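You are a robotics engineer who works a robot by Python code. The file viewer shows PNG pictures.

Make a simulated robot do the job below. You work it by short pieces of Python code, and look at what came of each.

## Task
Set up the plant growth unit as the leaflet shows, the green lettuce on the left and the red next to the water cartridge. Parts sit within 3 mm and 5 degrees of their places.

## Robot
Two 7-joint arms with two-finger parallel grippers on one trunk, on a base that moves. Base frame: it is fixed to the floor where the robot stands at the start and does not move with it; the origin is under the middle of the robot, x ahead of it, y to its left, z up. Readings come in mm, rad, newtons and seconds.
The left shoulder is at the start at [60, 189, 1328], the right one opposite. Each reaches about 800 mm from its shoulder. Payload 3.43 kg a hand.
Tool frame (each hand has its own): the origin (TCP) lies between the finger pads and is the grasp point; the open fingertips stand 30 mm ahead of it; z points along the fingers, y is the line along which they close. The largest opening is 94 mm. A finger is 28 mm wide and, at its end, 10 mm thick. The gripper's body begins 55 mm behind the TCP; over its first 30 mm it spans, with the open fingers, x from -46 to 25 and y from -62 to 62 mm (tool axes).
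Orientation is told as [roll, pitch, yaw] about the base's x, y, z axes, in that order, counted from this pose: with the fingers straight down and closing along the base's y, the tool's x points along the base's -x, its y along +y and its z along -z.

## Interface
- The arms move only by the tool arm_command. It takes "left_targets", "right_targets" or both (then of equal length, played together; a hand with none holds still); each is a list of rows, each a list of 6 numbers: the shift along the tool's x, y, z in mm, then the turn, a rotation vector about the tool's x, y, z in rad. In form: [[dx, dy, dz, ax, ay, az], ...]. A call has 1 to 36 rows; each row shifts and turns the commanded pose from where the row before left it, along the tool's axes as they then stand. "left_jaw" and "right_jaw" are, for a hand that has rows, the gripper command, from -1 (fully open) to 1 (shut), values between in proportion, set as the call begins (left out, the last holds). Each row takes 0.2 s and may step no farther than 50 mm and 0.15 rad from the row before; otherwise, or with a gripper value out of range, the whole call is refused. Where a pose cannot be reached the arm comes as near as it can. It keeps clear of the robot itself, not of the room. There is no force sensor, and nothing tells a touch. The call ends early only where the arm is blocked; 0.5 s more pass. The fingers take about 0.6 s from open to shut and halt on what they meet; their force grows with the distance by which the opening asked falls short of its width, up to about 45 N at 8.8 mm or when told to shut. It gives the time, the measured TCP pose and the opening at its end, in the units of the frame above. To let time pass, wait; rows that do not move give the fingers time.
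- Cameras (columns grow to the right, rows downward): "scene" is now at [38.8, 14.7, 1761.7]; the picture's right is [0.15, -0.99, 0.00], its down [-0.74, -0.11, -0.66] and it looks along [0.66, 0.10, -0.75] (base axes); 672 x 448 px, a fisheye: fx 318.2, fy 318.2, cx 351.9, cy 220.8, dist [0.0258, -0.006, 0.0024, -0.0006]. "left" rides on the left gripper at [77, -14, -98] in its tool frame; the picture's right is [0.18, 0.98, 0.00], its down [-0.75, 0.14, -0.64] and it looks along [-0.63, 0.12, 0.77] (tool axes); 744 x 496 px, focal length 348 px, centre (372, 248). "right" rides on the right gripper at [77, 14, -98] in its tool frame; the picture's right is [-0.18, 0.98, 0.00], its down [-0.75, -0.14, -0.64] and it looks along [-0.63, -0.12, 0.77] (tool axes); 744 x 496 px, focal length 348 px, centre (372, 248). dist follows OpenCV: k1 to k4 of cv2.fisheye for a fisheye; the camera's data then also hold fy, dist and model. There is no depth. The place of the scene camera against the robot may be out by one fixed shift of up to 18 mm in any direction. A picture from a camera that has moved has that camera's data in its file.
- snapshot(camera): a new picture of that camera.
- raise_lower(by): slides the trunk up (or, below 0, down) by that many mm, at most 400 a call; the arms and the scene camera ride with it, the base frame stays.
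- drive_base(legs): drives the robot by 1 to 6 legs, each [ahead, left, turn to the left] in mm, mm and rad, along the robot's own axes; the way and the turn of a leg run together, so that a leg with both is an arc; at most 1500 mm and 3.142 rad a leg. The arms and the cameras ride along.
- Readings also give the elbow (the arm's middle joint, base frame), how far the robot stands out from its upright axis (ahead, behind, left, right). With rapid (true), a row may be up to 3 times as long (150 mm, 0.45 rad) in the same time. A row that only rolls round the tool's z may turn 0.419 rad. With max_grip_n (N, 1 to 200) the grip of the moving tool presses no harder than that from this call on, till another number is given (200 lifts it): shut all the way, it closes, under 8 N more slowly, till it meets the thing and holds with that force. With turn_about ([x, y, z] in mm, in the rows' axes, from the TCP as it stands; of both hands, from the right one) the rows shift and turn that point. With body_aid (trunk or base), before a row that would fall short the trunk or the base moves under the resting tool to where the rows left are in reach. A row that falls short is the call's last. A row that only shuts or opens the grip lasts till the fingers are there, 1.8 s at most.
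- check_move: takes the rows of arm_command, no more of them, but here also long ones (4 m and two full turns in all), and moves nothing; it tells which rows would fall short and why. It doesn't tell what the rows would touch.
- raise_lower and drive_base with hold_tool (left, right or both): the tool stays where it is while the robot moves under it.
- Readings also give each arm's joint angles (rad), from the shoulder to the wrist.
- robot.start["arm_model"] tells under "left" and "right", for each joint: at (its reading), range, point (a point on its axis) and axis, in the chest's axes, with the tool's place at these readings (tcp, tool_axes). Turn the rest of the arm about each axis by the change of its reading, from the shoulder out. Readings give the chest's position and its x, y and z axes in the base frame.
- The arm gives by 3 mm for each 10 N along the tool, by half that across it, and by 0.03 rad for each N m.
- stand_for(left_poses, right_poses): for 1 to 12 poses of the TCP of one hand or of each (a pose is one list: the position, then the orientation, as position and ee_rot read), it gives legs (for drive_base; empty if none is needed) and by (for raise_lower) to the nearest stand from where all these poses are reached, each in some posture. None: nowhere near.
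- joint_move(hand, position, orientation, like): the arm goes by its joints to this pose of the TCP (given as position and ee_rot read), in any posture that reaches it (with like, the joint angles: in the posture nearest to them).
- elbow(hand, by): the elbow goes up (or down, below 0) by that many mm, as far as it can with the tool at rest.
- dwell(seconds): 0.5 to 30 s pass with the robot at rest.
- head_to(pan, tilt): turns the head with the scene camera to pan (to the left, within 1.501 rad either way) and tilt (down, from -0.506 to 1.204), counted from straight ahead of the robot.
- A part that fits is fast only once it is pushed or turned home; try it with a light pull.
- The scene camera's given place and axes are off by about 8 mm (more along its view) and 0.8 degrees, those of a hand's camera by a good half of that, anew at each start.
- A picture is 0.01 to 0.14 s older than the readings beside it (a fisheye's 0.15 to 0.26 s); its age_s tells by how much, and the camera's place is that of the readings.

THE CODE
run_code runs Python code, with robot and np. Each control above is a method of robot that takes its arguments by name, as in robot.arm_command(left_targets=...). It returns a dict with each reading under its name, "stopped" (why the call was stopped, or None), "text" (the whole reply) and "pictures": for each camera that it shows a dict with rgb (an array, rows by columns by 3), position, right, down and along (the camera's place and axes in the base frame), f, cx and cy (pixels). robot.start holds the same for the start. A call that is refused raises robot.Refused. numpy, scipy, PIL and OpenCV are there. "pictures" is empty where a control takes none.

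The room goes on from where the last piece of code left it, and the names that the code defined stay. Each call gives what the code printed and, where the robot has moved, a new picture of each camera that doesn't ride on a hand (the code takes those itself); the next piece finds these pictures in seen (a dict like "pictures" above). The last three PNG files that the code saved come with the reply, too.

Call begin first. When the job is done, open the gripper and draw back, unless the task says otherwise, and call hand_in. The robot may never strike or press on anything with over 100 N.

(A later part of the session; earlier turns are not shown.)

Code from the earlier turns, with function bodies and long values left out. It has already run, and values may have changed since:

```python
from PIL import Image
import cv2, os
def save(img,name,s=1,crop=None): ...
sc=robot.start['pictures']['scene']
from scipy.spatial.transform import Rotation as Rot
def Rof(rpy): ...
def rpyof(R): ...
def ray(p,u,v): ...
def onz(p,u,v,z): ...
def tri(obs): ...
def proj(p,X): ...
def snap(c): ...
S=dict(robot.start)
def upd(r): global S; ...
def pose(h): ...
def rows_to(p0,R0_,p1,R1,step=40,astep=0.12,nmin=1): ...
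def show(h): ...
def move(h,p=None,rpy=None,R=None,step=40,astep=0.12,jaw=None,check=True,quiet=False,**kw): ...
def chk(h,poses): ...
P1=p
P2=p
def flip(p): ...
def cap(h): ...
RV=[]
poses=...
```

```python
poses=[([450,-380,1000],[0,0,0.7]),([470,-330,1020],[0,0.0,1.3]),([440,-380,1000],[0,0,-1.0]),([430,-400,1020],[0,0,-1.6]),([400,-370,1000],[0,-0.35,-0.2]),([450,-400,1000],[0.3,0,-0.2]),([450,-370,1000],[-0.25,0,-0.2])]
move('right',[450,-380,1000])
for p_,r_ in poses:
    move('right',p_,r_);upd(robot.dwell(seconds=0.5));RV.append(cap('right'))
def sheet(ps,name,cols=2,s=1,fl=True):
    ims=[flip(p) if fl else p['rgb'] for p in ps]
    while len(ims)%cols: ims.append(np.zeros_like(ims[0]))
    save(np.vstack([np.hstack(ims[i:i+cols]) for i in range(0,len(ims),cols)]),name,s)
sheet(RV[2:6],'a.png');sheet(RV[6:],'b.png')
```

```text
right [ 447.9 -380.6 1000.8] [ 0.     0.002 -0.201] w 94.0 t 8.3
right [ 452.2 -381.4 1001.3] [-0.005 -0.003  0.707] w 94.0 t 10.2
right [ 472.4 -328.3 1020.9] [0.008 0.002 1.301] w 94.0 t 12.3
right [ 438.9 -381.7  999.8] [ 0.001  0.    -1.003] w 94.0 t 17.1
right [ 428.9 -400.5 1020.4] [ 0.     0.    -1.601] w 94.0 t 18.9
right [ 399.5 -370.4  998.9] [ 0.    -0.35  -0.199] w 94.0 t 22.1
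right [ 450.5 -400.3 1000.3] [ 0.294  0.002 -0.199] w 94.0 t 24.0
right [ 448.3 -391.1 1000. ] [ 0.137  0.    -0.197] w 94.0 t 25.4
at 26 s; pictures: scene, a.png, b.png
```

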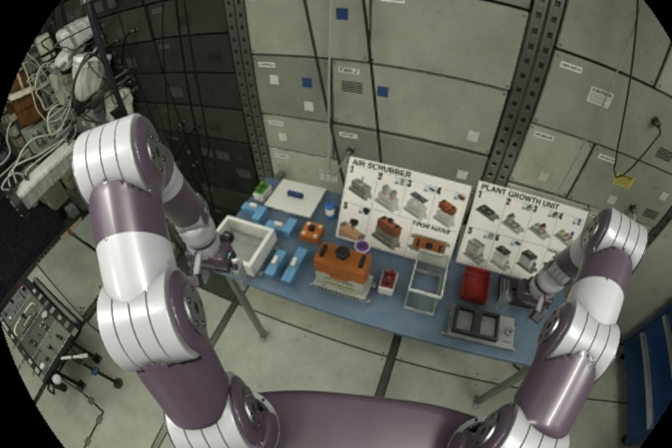

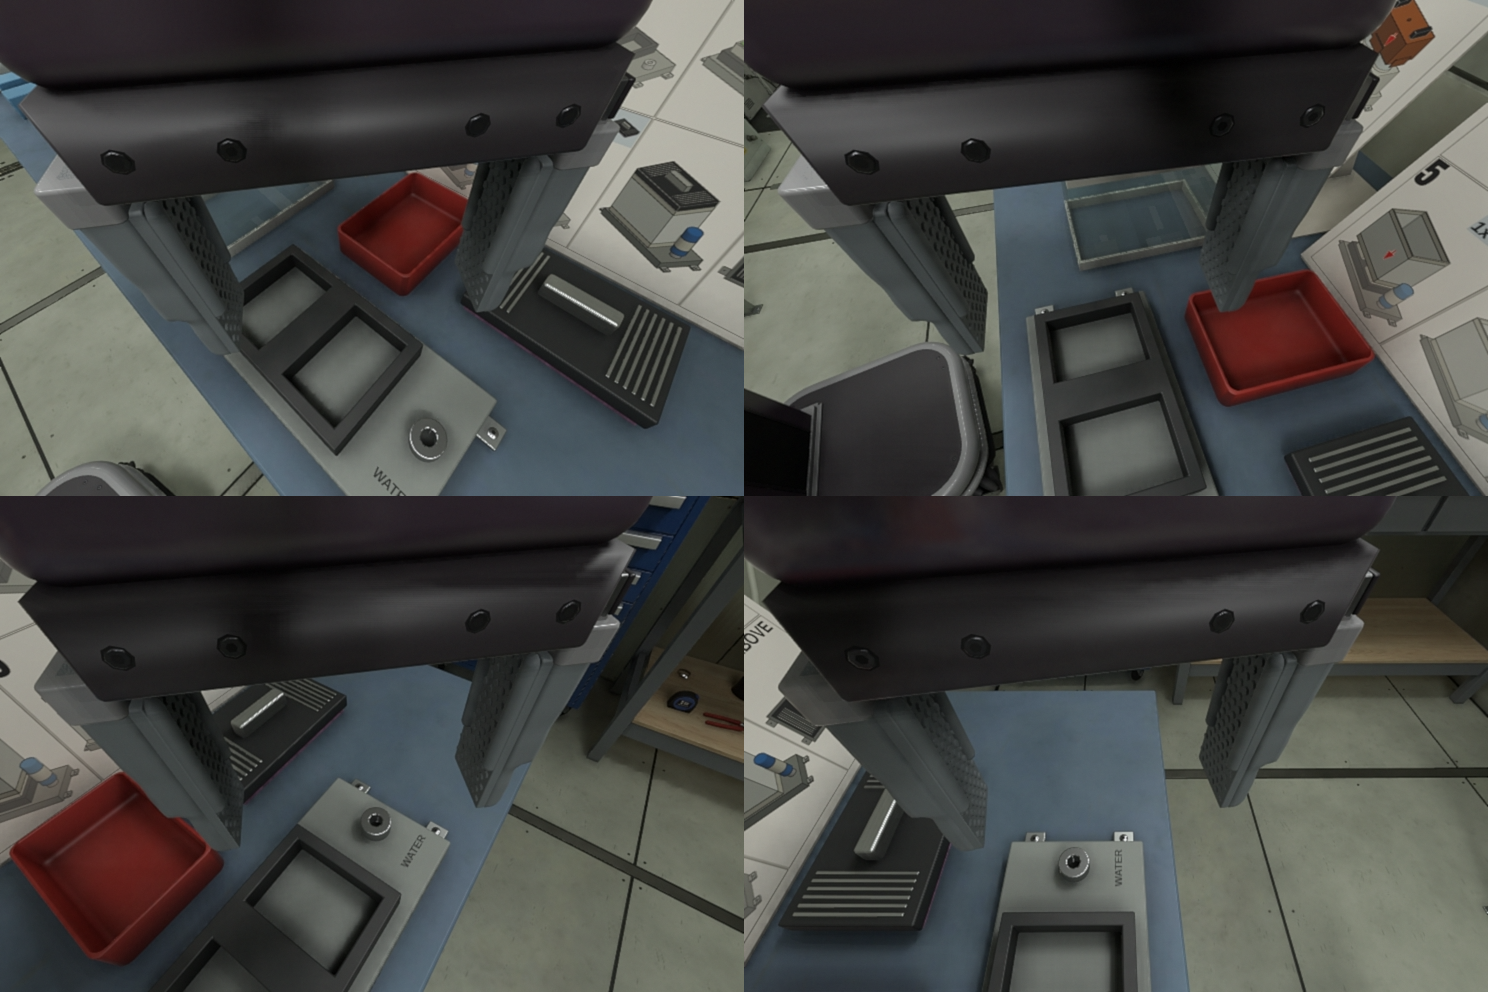

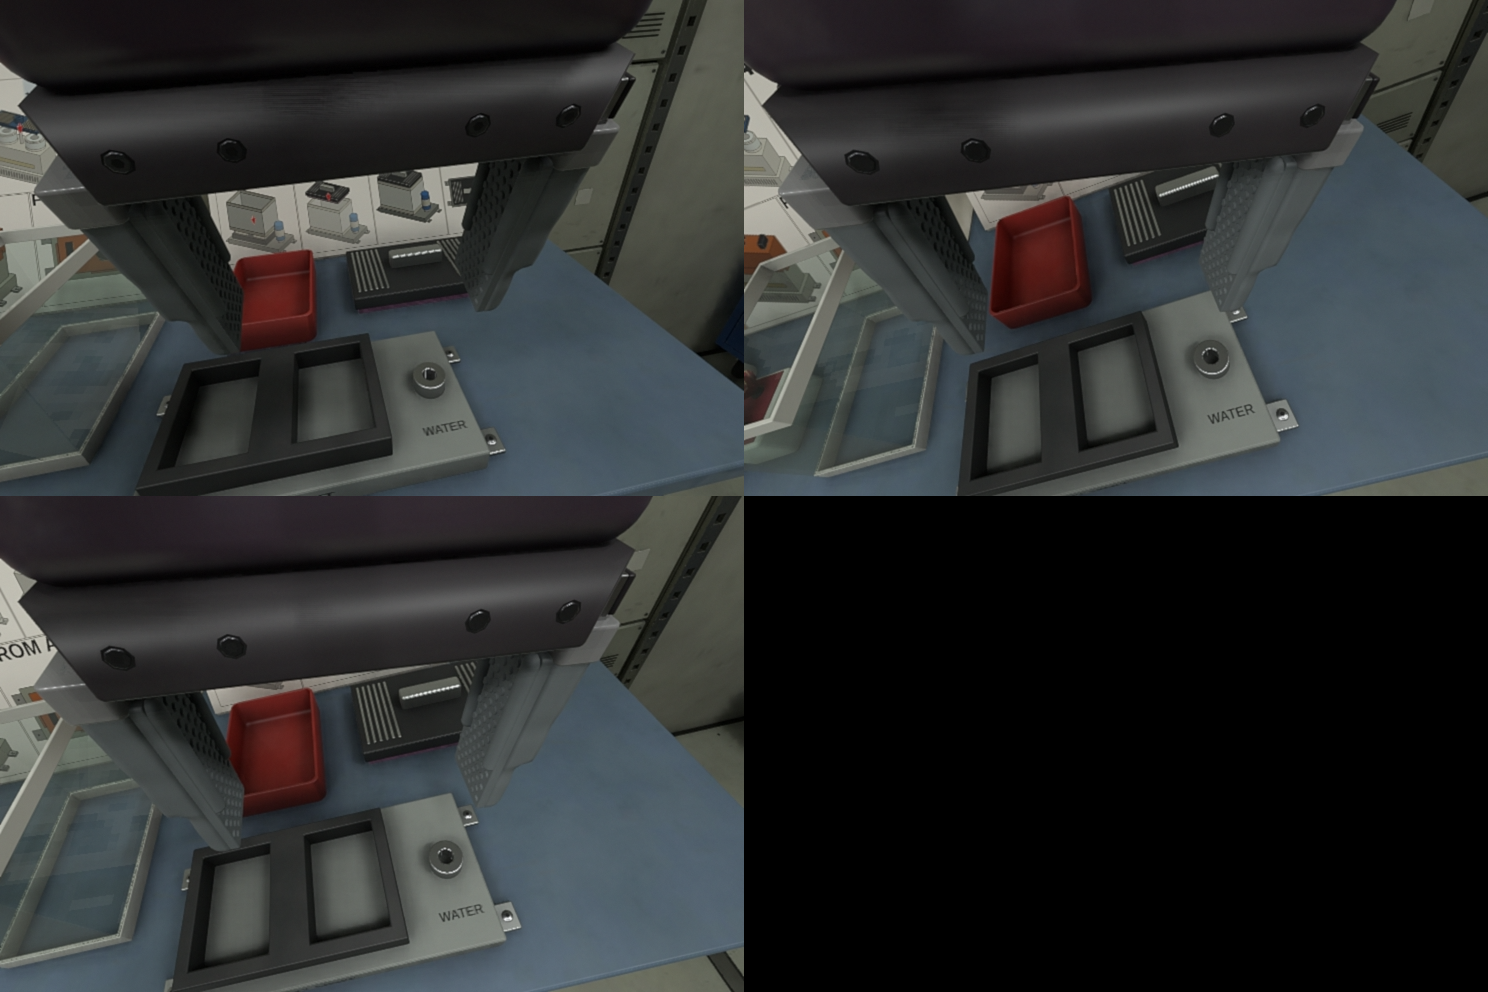

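```python
print(S['text'][:600])
def uf(U,V,s=2): return 743-((U+.5)/s-.5),495-((V+.5)/s-.5)
A=dict(rBL=(665,674),rBR=(789,654),rFR=(834,841),rFL=(688,869),lBR=(600,686),lFR=(611,884),lFL=(455,915),oBR=(803,633),oFR=(861,864),oFL=(424,950),port=(919,724),pFR=(1018,872))
B=dict(rBL=(585,607),rBR=(752,582),rFR=(803,827),rFL=(596,869),lBR=(499,622),lFR=(487,890),lFL=(258,934),oBR=(771,558),oFR=(844,858),oFL=(208,985),port=(925,675),pFR=(1062,868))
C=dict(rBL=(356,305),rBR=(407,347),rFR=(334,427),rFL=(283,373),oBR=(421,344),oFR=(335,451),port=(428,435),lBR=(331,288))
Dd=dict(rBL=(245,902-496),rBR=(298,838-496),rFR=(386,896-496),rFL=(336,974-496),oBR=(298,825-496),oFR=(401,893-496),port=(376,820-496),pFR=(450,842-496))
X0={}
for k in A:
    obs=[(RV[0],*uf(*A[k])),(RV[1],*uf(*B[k]))]
    if k in C: obs.append((RV[2],*uf(*C[k],1)))
    if k in Dd: obs.append((RV[4],*uf(*Dd[k],1)))
    X0[k],e=tri(obs);print(k,X0[k],e)
for p in RV:
    Rc=np.stack([p['right'],p['down'],p['along']],1)
    print(p['R'].T@(p['position']-p['tcp']),Rot.from_matrix(p['R'].T@Rc).as_rotvec())
```

```text
t: 25.9
left_position: [374.8, 357.5, 1136.8]
left_ee_rot: [0.0, 0.001, 0.001]
left_gripper_width: 94.1
left_joint angles: [0.492, 0.492, 0.194, 1.983, 0.0, 0.473, -0.492]
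left_elbow: [240.0, 283.9, 1562.9]
right_position: [448.6, -391.0, 1000.1]
right_ee_rot: [0.137, 0.0, -0.197]
right_gripper_width: 94.0
right_joint angles: [0.539, 1.229, -0.229, 1.714, -2.861, -0.489, 2.546]
right_elbow: [320.7, -345.5, 1431.9]
trunk travel left (down, up): [-895.0, 95.0]
robot x, y, heading: [-2.6, -0.1, -0.004]
stands out: [499.0, 230.0, 419.0, 473.0]
chest position: [2.7, 0.1, 1326.7]
chest axes: [[1.0, 
rBL [ 506.707 -337.671  857.505] [0.51  1.618 3.571 2.129]
rBR [ 495.782 -389.032  857.494] [0.537 1.326 4.23  3.113]
rFR [ 422.782 -373.094  861.928] [0.83  1.699 3.355 2.721]
rFL [ 434.094 -323.079  859.635] [0.987 1.386 3.431 3.215]
lBR [ 509.029 -311.811  859.893] [1.537 2.286 3.632]
lFR [ 440.394 -296.303  858.059] [0.447 0.447]
lFL [ 451.315 -245.508  857.628] [0.602 0.602]
oBR [ 500.704 -397.45   860.395] [0.326 0.87  3.343 2.205]
oFR [ 413.674 -380.102  855.985] [1.23  1.445 4.211 3.601]
oFL [ 445.742 -233.97   854.828] [0.641 0.641]
port [ 450.15  -426.323  851.685] [0.667 0.705 3.137 2.534]
pFR [ 392.989 -436.573  838.586] [1.71  0.361 1.881]
[ 78.419  14.606 -96.895] [-0.509 -0.607  1.676]
[ 76.106  13.985 -98.121] [-0.506 -0.609  1.678]
[ 76.387  15.151 -98.337] [-0.504 -0.608  1.677]
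[ 78.567  14.543 -97.13 ] [-0.507 -0.609  1.678]
[ 78.763  13.609 -97.352] [-0.505 -0.611  1.674]
[ 77.412  13.997 -97.177] [-0.504 -0.61   1.678]
[ 77.108  15.396 -98.619] [-0.505 -0.608  1.676]
[ 77.894  15.001 -97.566] [-0.505 -0.608  1.68 ]
[ 76.328  14.985 -99.284] [-0.506 -0.609  1.677]
at 26 s; pictures: none, as the robot has not moved
```

```python
from scipy.optimize import least_squares
from scipy.ndimage import map_coordinates, gaussian_filter
MASK={}
m=np.zeros((992,1488),np.uint8)
for poly in [[(0,0),(1310,0),(1275,110),(1275,160),(1240,260),(1205,335),(1160,305),(205,412),(70,385),(75,260),(0,130)],[(70,380),(150,460),(330,640),(380,650),(435,712),(482,708),(490,580),(460,510),(400,388)],[(955,325),(925,440),(910,525),(950,622),(995,618),(1025,550),(1065,530),(1175,335),(1240,260)]]:
    cv2.fillPoly(m,[np.array(poly,np.int32)],1)
m=cv2.dilate(m,np.ones((17,17),np.uint8))[::2,::2][::-1,::-1]
MASK['right']=m.astype(bool);MASK['left']=m[:,::-1].astype(bool)
CAL={'right':np.zeros(6),'left':np.zeros(6)}
NOM={}
def nominal(ps):
    t=np.mean([p['R'].T@(p['position']-p['tcp']) for p in ps],0)
    R=Rot.from_matrix([p['R'].T@np.stack([p['right'],p['down'],p['along']],1) for p in ps]).mean().as_matrix()
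    return t,R
NOM['right']=nominal(RV)
def cam(p,c=None,src='cam',d=None):
    c=CAL[p['hand']] if c is None else c
    if src=='cam':
        Rc=Rot.from_matrix(np.stack([p['right'],p['down'],p['along']],1)).as_matrix();o=np.array(p['position'],float)
    else:
        t,R=NOM[p['hand']];Rc=p['R']@R;o=p['tcp']+p['R']@t
    o=o+Rc@c[:3];Rc=Rc@Rot.from_rotvec(c[3:6]).as_matrix()
    if d is not None:
        o=o+d[:3];Rc=Rot.from_rotvec(d[3:]).as_matrix()@Rc
    return dict(position=o,right=Rc[:,0],down=Rc[:,1],along=Rc[:,2],f=p['f'],cx=p['cx']-.5,cy=p['cy']-.5)
def Rz(a): return Rot.from_euler('z',a).as_matrix()
def seg(a,b,n=12,m=0.1):
    a=np.array(a,float);b=np.array(b,float);t=np.linspace(m,1-m,n)[:,None]
    return np.hstack([a+(b-a)*t,np.tile((b-a)/np.linalg.norm(b-a),(n,1))])
def rect(x0,x1,y0,y1,z,n=12,m=0.1):
    c=[(x0,y0,z),(x1,y0,z),(x1,y1,z),(x0,y1,z)]
    return [seg(c[i],c[(i+1)%4],n,m) for i in range(4)]
def circ(x,y,z,r,n=24):
    a=np.arange(n)*2*np.pi/n
    return np.stack([x+r*np.cos(a),y+r*np.sin(a),z+0*a,-np.sin(a),np.cos(a),0*a],1)
def place(E,R,t):
    return np.hstack([E[:,:3]@R.T+t,E[:,3:]@R.T])
def unit(q):
    x,y,yaw,z,ox,oy,wx,wy,wc,pz,px,py0,py1,qx,qy,qz,qr=q
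    E=rect(-ox,ox,-oy,oy,z)+rect(-wx,wx,wc-wy,wc+wy,z)+rect(-wx,wx,-wc-wy,-wc+wy,z)
    E+=[seg((-px,py0,pz),(px,py0,pz)),seg((px,py0,pz),(px,-oy-10,pz)),circ(qx,qy,qz,qr)]
    return place(np.vstack(E),Rz(yaw),np.array([x,y,0]))
def gray(p):
    if 'g' not in p: p['g']=gaussian_filter(np.sqrt(p['rgb'].astype(float)),(0.6,0.6,0))
    return p['g']
def edges(p,c,E,k=3,thr=0.12,mask=True):
    uv=proj(c,E[:,:3]);t=proj(c,E[:,:3]+E[:,3:]*0.5)-uv;t/=np.linalg.norm(t,axis=1)[:,None];n=np.stack([-t[:,1],t[:,0]],1)
    s=np.arange(-k-0.5,k+0.51,0.25);g=gray(p)
    pr=0
    for a in(-1,0,1):
        P=uv[:,None]+s[None,:,None]*n[:,None]+a*t[:,None]
        pr=pr+np.stack([map_coordinates(g[...,ch],[P[...,1],P[...,0]],order=1,mode='nearest') for ch in range(3)],-1)/3
    d=np.linalg.norm(pr[:,4:]-pr[:,:-4],axis=-1)/np.sqrt(3);ss=s[2:-2]
    i=d.argmax(1);ok=(i>0)&(i<len(ss)-1)&(d.max(1)>thr)
    ii=np.clip(i,1,len(ss)-2);r=np.arange(len(i));a,b,cc=d[r,ii-1],d[r,ii],d[r,ii+1]
    off=ss[ii]+0.25*0.5*(a-cc)/(a-2*b+cc-1e-9)
    ok&=(uv[:,0]>4)&(uv[:,0]<739)&(uv[:,1]>4)&(uv[:,1]<491)&((E[:,:3]-c['position'])@c['along']>20)
    if mask is not False:
        M=MASK[p['hand']] if mask is True else mask
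        ok&=~M[np.clip(uv[:,1],0,495).astype(int),np.clip(uv[:,0],0,743).astype(int)]
    return np.where(ok)[0],(uv+off[:,None]*n)[ok],n[ok]
def overlay(p,E,c=None,s=2,col=(255,255,0),im=None,r=1):
    c=cam(p) if c is None else c
    if im is None: im=cv2.resize(flip(p),None,fx=s,fy=s,interpolation=cv2.INTER_CUBIC)
    for u,v in proj(c,E[:,:3]):
        if abs(u)<3000 and abs(v)<3000: cv2.circle(im,(int(round(((743-u+.5)*s-.5)*16)),int(round(((495-v+.5)*s-.5)*16))),int(r*16),col,-1,cv2.LINE_AA,4)
    return im
# first: point BA
keys=list(A);OB=[(0,A,2),(1,B,2),(2,C,1),(4,Dd,1)]
def f(x):
    r=[]
    for i,D_,s in OB:
        c=cam(RV[i],x[:6])
        for k in D_: r+=list(proj(c,x[6+3*keys.index(k):9+3*keys.index(k)])[0]-uf(*D_[k],s))
    return np.r_[r,x[:3]/4,x[3:6]/0.008]
o=least_squares(f,np.r_[np.zeros(6),np.ravel([X0[k] for k in keys])]);print(o.x[:6],np.std(o.fun))
CAL['right']=o.x[:6];X1=dict(zip(keys,o.x[6:].reshape(-1,3)))
ctr=(X1['oBR']+X1['oFL'])/2;d=X1['oFL']-X1['oFR'];yaw=np.arctan2(-d[0],d[1]);print(ctr,yaw)
for k in keys: print(k,Rz(yaw).T@(X1[k]-ctr*[1,1,0]))
```

```text
[-5.251 -2.741 -1.498 -0.013 -0.001  0.007] 0.6079505404017549
[ 472.413 -319.688  857.516] -0.22067196651590698
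rBL [ 38.031 -13.803 857.261]
rBR [ 38.071 -66.774 857.75 ]
rFR [-37.1   -66.592 861.64 ]
rFL [-36.876 -15.195 859.68 ]
lBR [ 35.964  11.855 859.906]
lFR [-36.391  11.776 856.866]
lFL [-36.597  63.906 856.894]
oBR [ 44.53  -73.965 860.882]
oFR [-44.53  -75.466 855.847]
oFL [-44.53   73.965 854.15 ]
port [   0.807 -112.723  852.853]
pFR [ -54.709 -131.529  847.019]
at 26 s; pictures: none, as the robot has not moved
```

```python
def fit(views,model,q0,calib=None,src='cam',ks=(5,4,3,2,2),prior=None,perview=0,mask=True,thr=0.12,verbose=True):
    q0=np.array(q0,float);nq=len(q0);nv=len(views)
    x=np.r_[q0,CAL[calib] if calib else np.zeros(6),np.zeros(6*nv if perview else 0)]
    def cams(x): return [cam(p,x[nq:nq+6] if (calib and p['hand']==calib) else None,src,x[nq+6+6*i:nq+12+6*i] if perview else None) for i,p in enumerate(views)]
    for k in ks:
        E=model(x[:nq]);M=[edges(p,c,E,k,thr,p.get('mask',mask)) for p,c in zip(views,cams(x))]
        def res(x):
            E=model(x[:nq]);return [((proj(c,E[i,:3])-uv)*n).sum(1) if len(i) else np.zeros(0) for c,(i,uv,n) in zip(cams(x),M)]
        def f(x):
            r=np.concatenate(res(x));r=np.sign(r)*0.4*np.sqrt(np.log1p((r/0.4)**2))/0.4
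            pr=[(x[:nq]-q0)/(np.array(prior) if prior is not None else 20),x[nq:nq+3]/4,x[nq+3:nq+6]/0.008]
            if perview: pr.append((x[nq+6:].reshape(-1,6)/np.array([.5,.5,.5,.001,.001,.001])/perview).ravel())
            return np.concatenate([r]+pr)
        o=least_squares(f,x,x_scale='jac',max_nfev=30);x=o.x
    rr=res(x)
    sd=np.sqrt(np.diag(np.linalg.pinv(o.jac.T@o.jac)))
    if verbose:
        print('n',[len(r) for r in rr],'med',np.array([np.median(abs(r)) if len(r) else 0 for r in rr]))
        print('q',x[:nq]);print('sd',sd[:nq])
        if calib: print('cal',x[nq:nq+3],x[nq+3:nq+6]*1000,'sd',sd[nq:nq+3],sd[nq+3:nq+6]*1000)
        if perview and verbose>1: print(x[nq+6:].reshape(-1,6)*[1,1,1,1e3,1e3,1e3])
    return x[:nq],x[nq:nq+6],cams(x)
q0=[472.4,-319.7,-0.22,857.5,45,74.5,37,26,39,845,55,-131,80,0.5,-112.7,853,12.5]
for src in['cam','tcp']:
    qU,c,cs=fit(RV,unit,q0,'right',src)
qU,c,cs=fit(RV,unit,qU,'right','cam',perview=1,verbose=2)
Image.fromarray(overlay(RV[1],unit(qU),cs[1])).save('a.png');Image.fromarray(overlay(RV[2],unit(qU),cs[2])).save('b.png')
```

```text
n [186, 166, 152, 73, 133, 66, 178, 174, 167] med [0.261 0.336 0.19  0.248 0.225 0.464 0.225 0.631 1.043]
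q [ 472.331 -320.746   -0.213  858.      46.063   74.137   37.259   26.224   39.3    838.958   55.343 -134.782   80.       0.254 -112.631  849.908
   12.242]
sd [ 0.046  0.072  0.001  0.13   0.055  0.074  0.043  0.033  0.042  0.25   0.165  0.158 20.     0.108  0.126  0.216  0.038]
cal [-5.109 -2.702 -1.886] [-12.043  -1.703   4.209] sd [0.16  0.162 0.234] [0.567 0.793 0.878]
n [188, 169, 157, 120, 120, 92, 184, 178, 167] med [0.356 0.358 0.353 0.323 0.377 0.685 0.284 0.582 1.002]
q [ 473.153 -322.572   -0.211  857.469   45.744   74.288   37.04    26.187   39.324  834.527   56.432 -135.403   80.       0.205 -112.219  848.581
   12.008]
sd [ 0.05   0.058  0.001  0.142  0.056  0.082  0.043  0.035  0.044  0.288  0.18   0.164 20.     0.106  0.119  0.224  0.038]
cal [-9.387  3.456  2.204] [11.452  9.248  9.13 ] sd [0.171 0.172 0.235] [0.552 0.79  0.775]
n [187, 166, 155, 122, 136, 93, 181, 183, 180] med [0.205 0.204 0.123 0.191 0.165 0.221 0.227 0.171 0.167]
q [ 472.706 -321.819   -0.211  859.753   45.735   73.928   37.105   26.065   39.106  838.788   56.025 -135.106   80.       0.375 -112.337  851.167
   12.207]
sd [ 0.377  0.38   0.004  1.209  0.279  0.451  0.226  0.16   0.239  1.279  0.369  0.826 20.     0.097  0.685  1.237  0.08 ]
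cal [-6.393  0.598 -1.038] [-4.312  1.254  4.382] sd [0.44  0.989 1.528] [0.995 2.588 2.739]
[[ 0.287 -0.009 -0.308 -0.833  0.274 -0.579]
 [-0.585  0.262  0.324 -0.177  0.562  1.093]
 [-0.166 -0.743 -0.08  -0.426  0.285 -0.505]
 [ 0.018  0.691  0.189  1.332 -0.025 -0.222]
 [ 0.5    0.115  0.253 -0.13  -0.861  0.132]
 [-0.068  0.131 -0.247  0.32  -0.054  0.161]
 [ 0.133 -0.315  0.355 -0.155 -0.006 -0.852]
 [ 0.051 -0.681  0.442 -0.224 -0.371  0.331]
 [-0.168  0.548 -0.935  1.003  0.462  0.274]]
at 26 s; pictures: a.png, b.png
```

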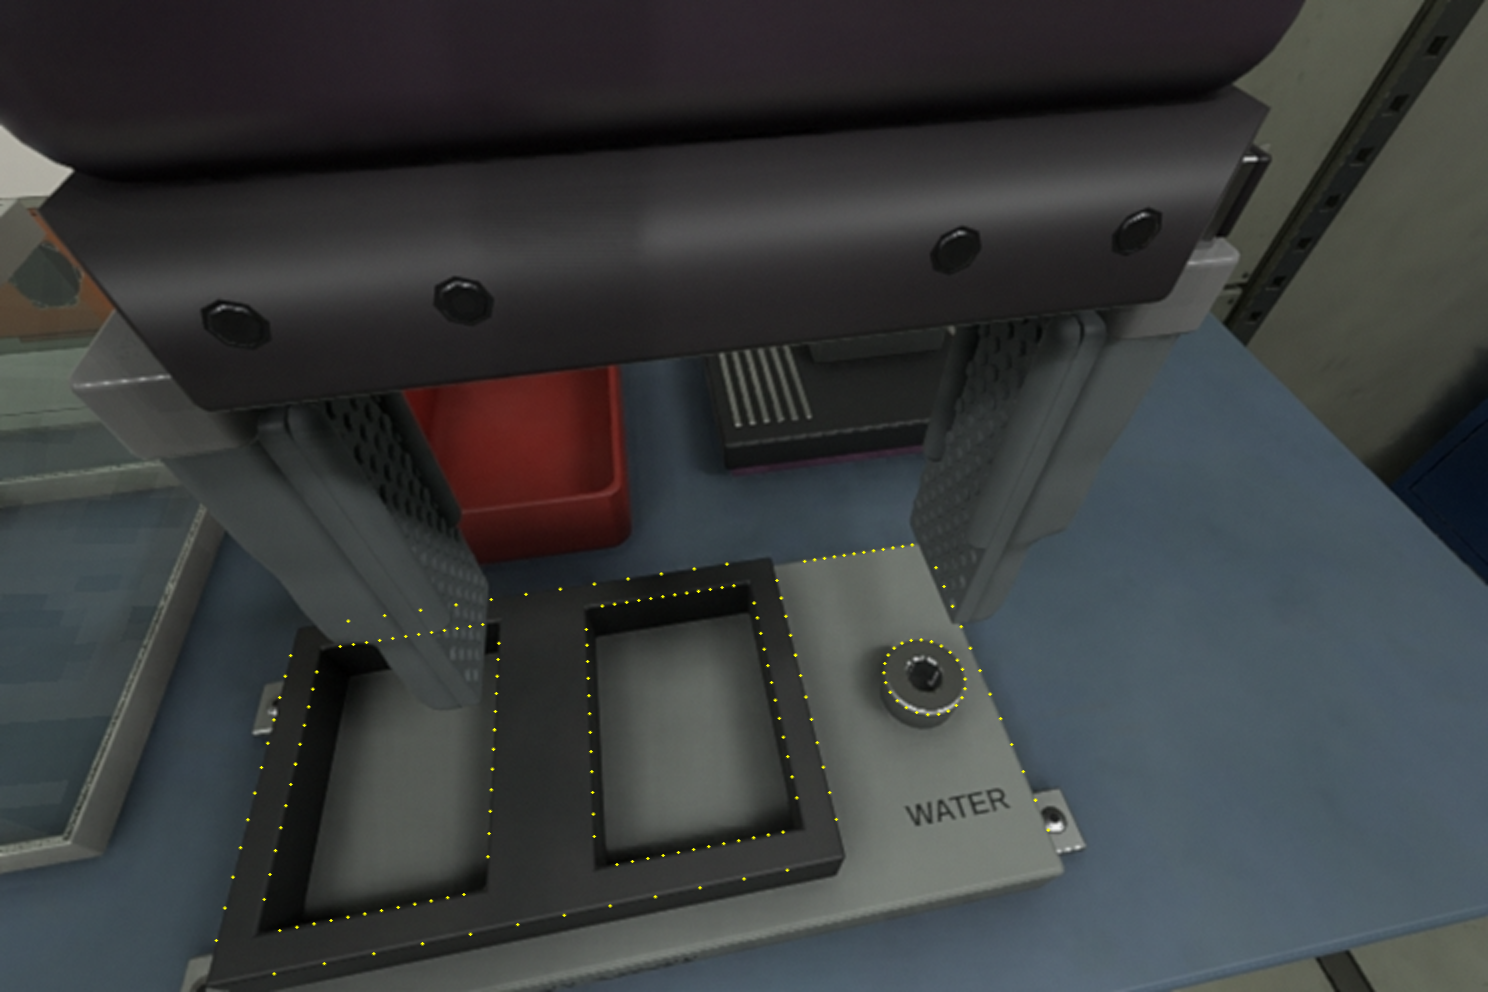

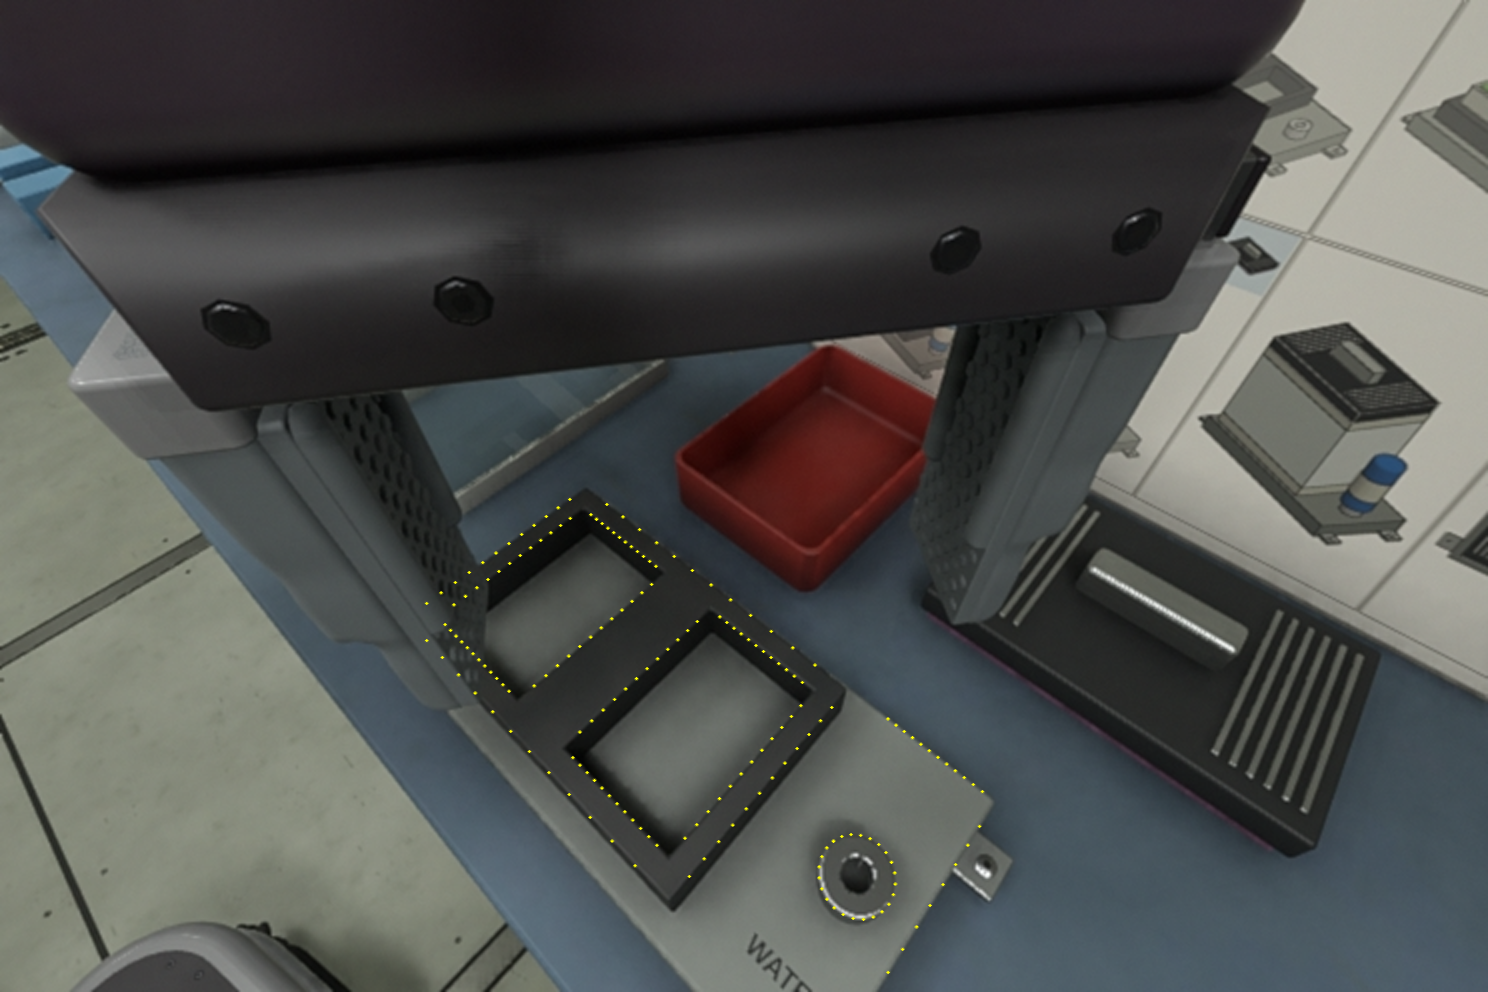

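```python
CAL['right']=c.copy()
move('right',[400,-400,1100],[0,0,-0.2]);print(S['right_joint angles'],S['right_elbow'])
r=upd(robot.head_to(pan=1.2,tilt=1.0));save(r['pictures']['scene']['rgb'],'a.png',2);H1=r['pictures']['scene']
r=upd(robot.head_to(pan=-1.2,tilt=1.0));save(r['pictures']['scene']['rgb'],'b.png',2);H2=r['pictures']['scene']
r=upd(robot.head_to(pan=0.1,tilt=1.0))
```

```text
right [ 445.5 -388.9 1006.9] [ 0.131 -0.01  -0.197] w 94.0 t 26.4
[0.543, 1.199, -0.223, 1.752, -2.848, -0.463, 2.529] [316.5, -341.9, 1438.7]
Traceback (most recent call last):
  File "code13", line 4, in <module>
    r=upd(robot.head_to(pan=1.2,tilt=1.0));save(r['pictures']['scene']['rgb'],'a.png',2);H1=r['pictures']['scene']
                                                ~~~~~~~~~~~~~^^^^^^^^^
KeyError: 'scene'
at 28 s; pictures: scene
```

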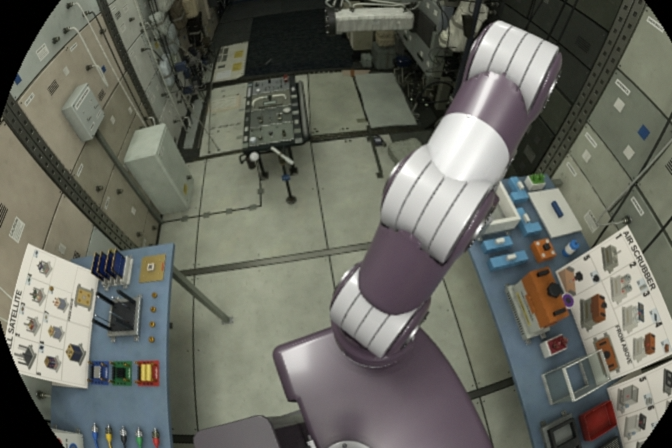

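```python
print(S['text'][-500:]);print(S.keys())
H1=seen['scene']
r=chk('right',[([430,-390,1120],[0.2,0,-0.2])])
r=chk('right',[([430,-390,1120],[0.0,0,-0.2])])
```

```text
, 283.9, 1562.9]
right_position: [445.4, -388.5, 1006.0]
right_ee_rot: [0.131, -0.009, -0.197]
right_gripper_width: 94.0
right_joint angles: [0.541, 1.203, -0.223, 1.751, -2.85, -0.464, 2.532]
right_elbow: [316.5, -341.9, 1438.7]
trunk travel left (down, up): [-895.0, 95.0]
robot x, y, heading: [-2.6, -0.1, -0.004]
stands out: [493.0, 230.0, 419.0, 470.0]
chest position: [2.6, -0.1, 1326.7]
chest axes: [[1.0, 0.0, -0.0018], [0.0, 1.0, 0.0002], [0.0018, -0.0002, 1.0]]
head pan, tilt: [1.199, 1.0]
dict_keys(['stopped', 'text', 't', 'left_position', 'left_ee_rot', 'left_gripper_width', 'left_joint angles', 'left_elbow', 'right_position', 'right_ee_rot', 'right_gripper_width', 'right_joint angles', 'right_elbow', 'trunk travel left (down, up)', 'robot x, y, heading', 'stands out', 'chest position', 'chest axes', 'head pan, tilt', 'pictures', 'arm_model', "right joints allow a turn about the tool's z of", 'right hand out of reach, approached as far as the arm can'])
every row is in reach
right hand would fall short: row 1 (row 1: joint 5 at its end (1 is at the shoulder); short by 111.0 mm and 0.122 rad; another posture of the arm reaches the last pose; with body_aid the robot looks for a place from which the rows are in reach)
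at 28 s; pictures: scene
```

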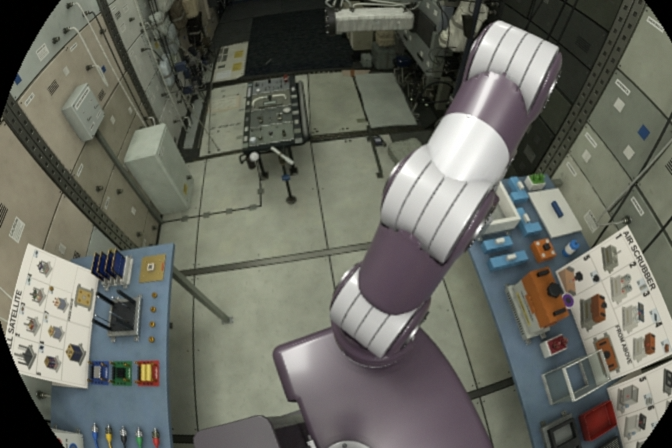

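```python
STD=set(robot.start.keys())
def upd(r):
    for k,v in r.items():
        if k in STD and k!='pictures': S[k]=v
        elif k not in STD and 'allow a turn' not in k: print('!!',k,':',v)
    if r.get('stopped'): print('STOPPED:',r['stopped'])
    return r
move('right',[400,-390,1130],[0.25,0,-0.2])
r=upd(robot.joint_move(hand='right',position=[370,-360,1130],orientation=[0,0,-0.2],like=[0.5,0.4,0.45,1.9,0,0.4,-0.3]));show('right');print(S['right_joint angles'])
upd(robot.head_to(pan=-1.2,tilt=1.0));H2=snap('scene');save(H2['rgb'],'b.png',1.5)
upd(robot.head_to(pan=0.1,tilt=1.0))
for uv in [(292,200),(378,175),(300,150),(228,321),(175,245),(400,140)]: print(uv,onz(H1,*uv,0))
print(onz(H1,175,245,830),onz(H1,168,440,830))
```

```text
right [ 400.9 -390.9 1128.1] [ 0.251  0.003 -0.203] w 94.0 t 29.4
right [ 368.8 -360.1 1130. ] [-0.004  0.001 -0.199] w 94.0 t 32.9
[0.503, 0.473, 0.218, 1.986, -0.009, 0.463, -0.293]
(292, 200) [  53.963 1427.232    0.   ]
(378, 175) [ 694.144 1416.655    0.   ]
(300, 150) [ 236.894 1877.186   -0.   ]
(228, 321) [-542.562  738.251    0.   ]
(175, 245) [-824.566 1376.859    0.   ]
(400, 140) [1014.237 1695.528    0.   ]
[-444.056  758.345  830.   ] [-583.674  115.945  830.   ]
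at 37 s; pictures: scene, b.png
```

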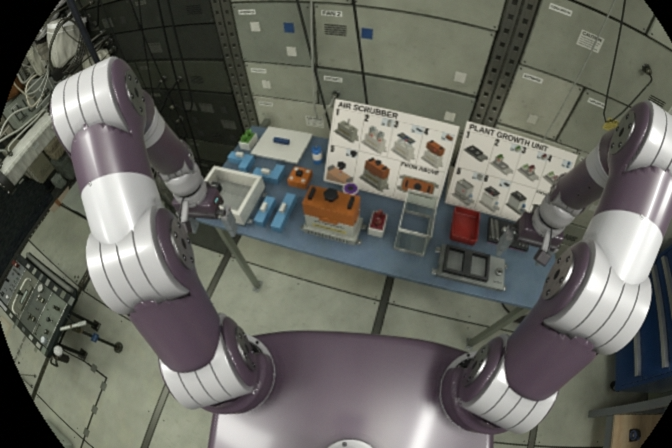

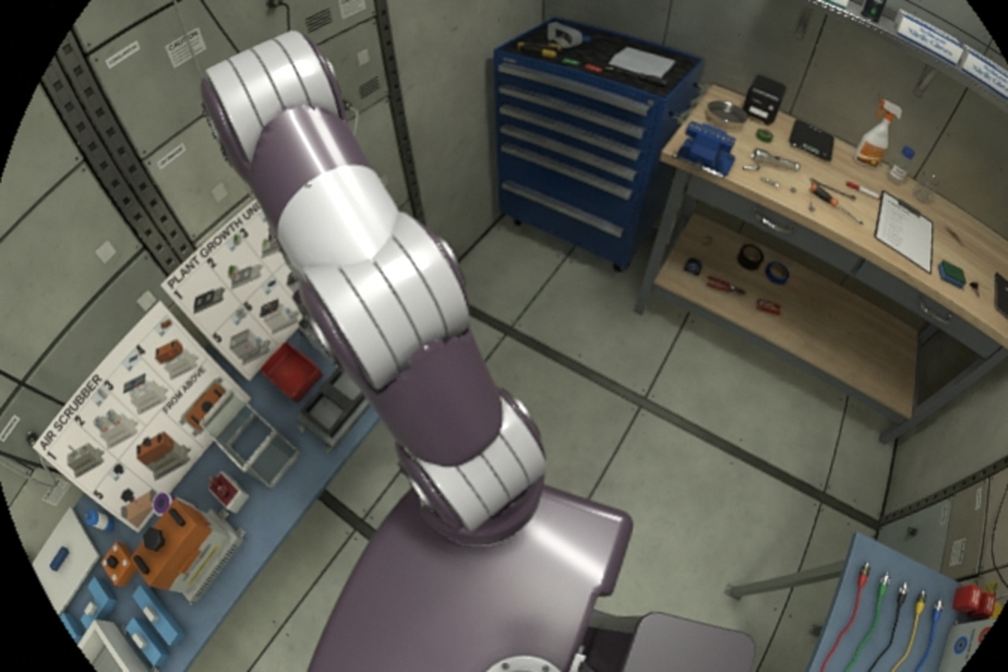

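```python
YAW=-0.211;RT=Rz(YAW)
def W(x,y,z): return RT@np.array([x,y,z],float)
def T(p): return RT.T@np.array(p,float)
print('legs',T(onz(sc,268,338,0)),T(onz(sc,478,402,0)))
def drive_to(x,y,yaw=YAW,**kw):
    bx,by,bh=S['robot x, y, heading'];legs=[]
    if abs(yaw-bh)>0.015: legs.append([0,0,float(yaw-bh)]);bh=yaw
    d=Rz(bh).T@(W(x,y,0)-[bx,by,0]);legs.append([float(d[0]),float(d[1]),0])
    r=upd(robot.drive_base(legs=legs,**kw));b=S['robot x, y, heading'];print('base',T([b[0],b[1],0])[:2],b[2],S['stands out']);return r
def showT(h): print(h,'T',T(S[h+'_position']),np.array(S[h+'_ee_rot'])-[0,0,YAW],'w',S[h+'_gripper_width'],'J',S[h+'_joint angles'])
drive_to(60,560)
upd(robot.head_to(pan=0,tilt=0.9))
p=snap('scene');H3=p;save(p['rgb'],'a.png',4,(180,100,540,340));showT('left');showT('right')
```

```text
legs [469.319 710.364   0.   ] [ 501.724 -539.939    0.   ]
base [ 58.811 557.174] -0.209 [430.0, 260.0, 417.0, 426.0]
left T [ 434.495  916.936 1134.9  ] [-0.002  0.002  0.002] w 94.1 J [0.492, 0.524, 0.126, 2.021, 0.0, 0.473, -0.492]
right T [ 429.853  198.531 1129.4  ] [-0.001  0.002 -0.2  ] w 94.0 J [0.506, 0.482, 0.222, 1.983, -0.003, 0.456, -0.302]
at 43 s; pictures: scene, a.png
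```

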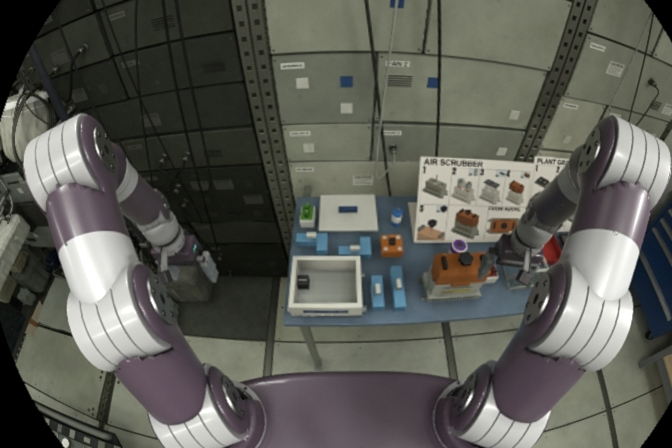

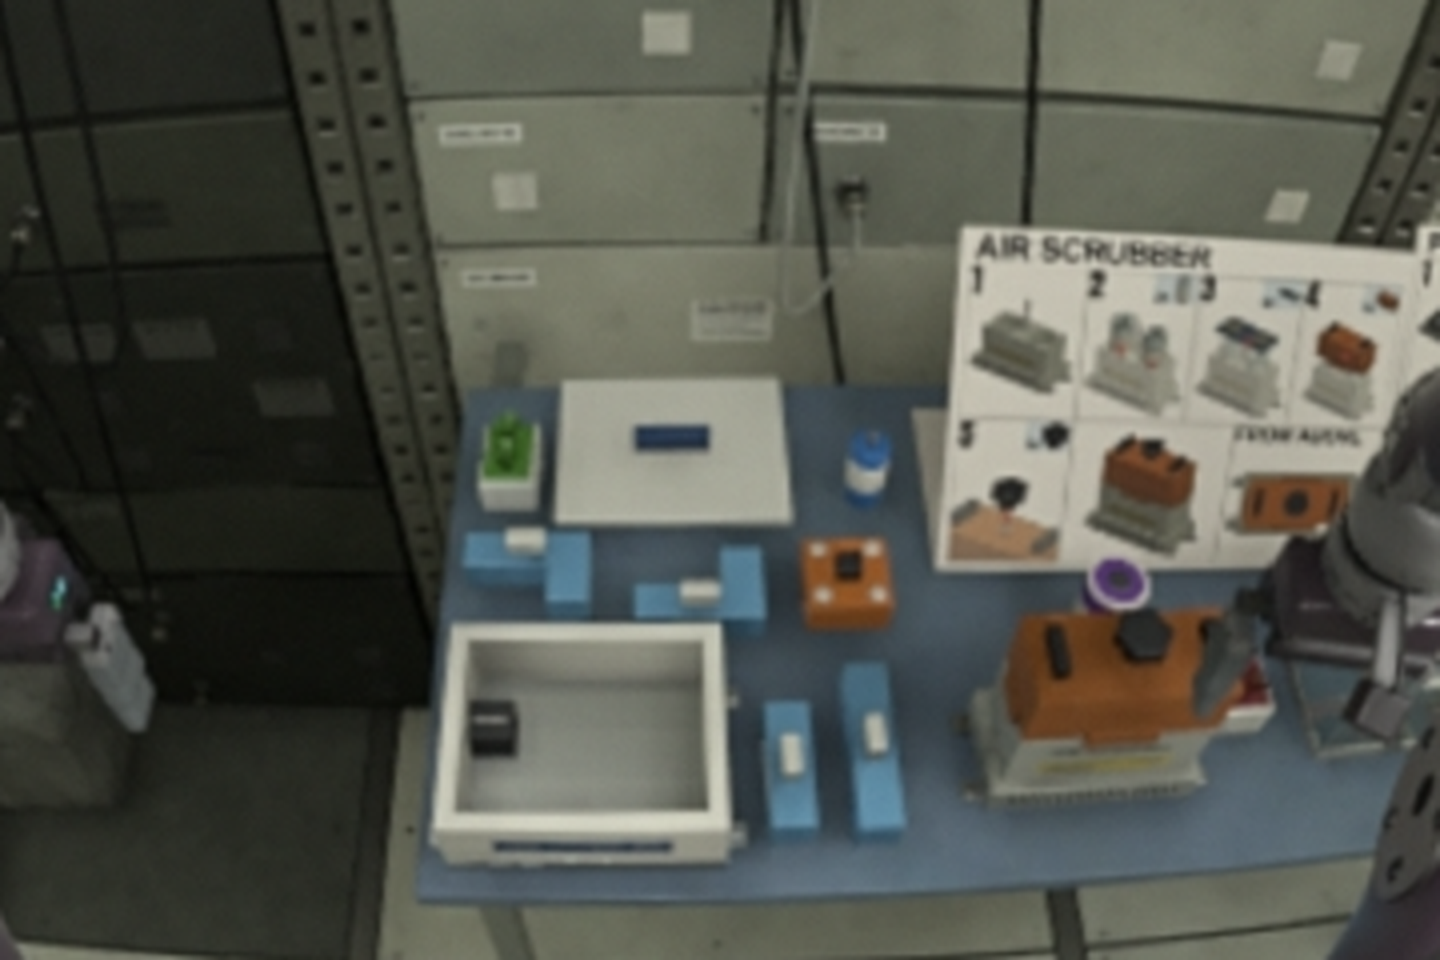

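```python
def h3(U,V): return 180+U/4,100+V/4
def s0(U,V): return 200+U/3.5,140+V/3.5
g,e=tri([(H3,*h3(508,450)),(sc,*s0(218,175))]);print(T(g),e)
g2,e=tri([(H3,*h3(868,440)),(sc,*s0(455,225))]);print(T(g2),e)
print('box',T(tri([(H3,*h3(722,625)),(sc,*s0(262,320))])[0]))
print('scrub',T(tri([(H3,*h3(1143,632)),(sc,*s0(500,393))])[0]))
for uv in [(480,510),(538,510),(866,505),(420,895),(467,390),(938,572),(912,410)]: print(T(onz(H3,*h3(*uv),822)))
r=robot.stand_for(left_poses=[list(W(820,715,860))+[0,0,YAW],list(W(820,715,1000))+[0,0,YAW]]);print(r['text'])
r=robot.stand_for(right_poses=[list(W(810,390,880))+[0,0,YAW],list(W(810,390,1000))+[0,0,YAW]]);print(r['text'])
```

```text
[820.678 722.317 867.531] [7.323 7.323]
[812.012 401.468 896.772] [4.623 4.623]
box [615.942 533.042 901.379]
scrub [ 541.99   239.002 1009.798]
[796.3   750.974 822.   ]
[796.55  697.047 822.   ]
[802.986 395.505 822.   ]
[424.842 764.334 822.   ]
[946.141 780.117 822.   ]
[727.85  336.592 822.   ]
[920.513 339.483 822.   ]
legs: [[300.0, -150.0, 0.0]]
by: -100.0
legs: [[300.0, -150.0, 0.0]]
by: -100.0
at 43 s; pictures: scene
```

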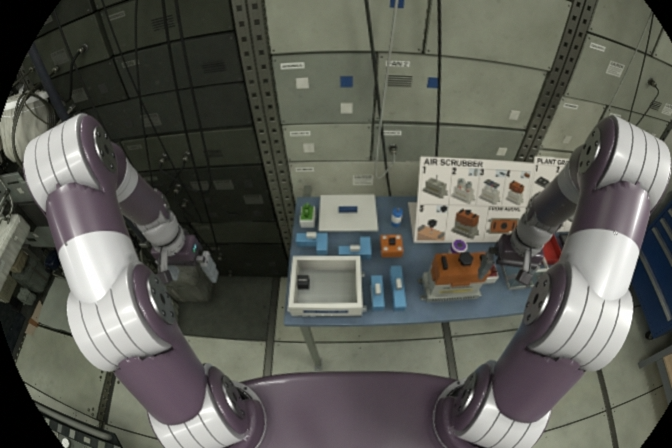

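```python
def mv(h,p=None,o=None,**kw):
    r=move(h,None if p is None else W(*p),None if o is None else np.array(o,float)+[0,0,YAW],quiet=True,**kw);showT(h);return r
LV=[]
mv('left',[430,940,1135],[0,0,-1.5]);upd(robot.dwell(seconds=0.5));LV.append(cap('left'))
mv('left',[330,1000,1135],[0,0,-1.5]);upd(robot.dwell(seconds=0.5));LV.append(cap('left'))
save(flip(LV[0]),'a.png',2);save(flip(LV[1]),'b.png',2)
```

```text
left T [ 428.686  938.804 1135.9  ] [-0.002  0.002 -1.495] w 94.1 J [0.55, 0.524, 0.148, 1.981, -0.005, 0.487, -2.044]
left T [ 330.423 1003.662 1131.1  ] [-0.002 -0.001 -1.505] w 94.1 J [0.881, 0.471, 0.204, 2.082, 0.003, 0.386, -2.391]
at 49 s; pictures: scene, a.png, b.png
```

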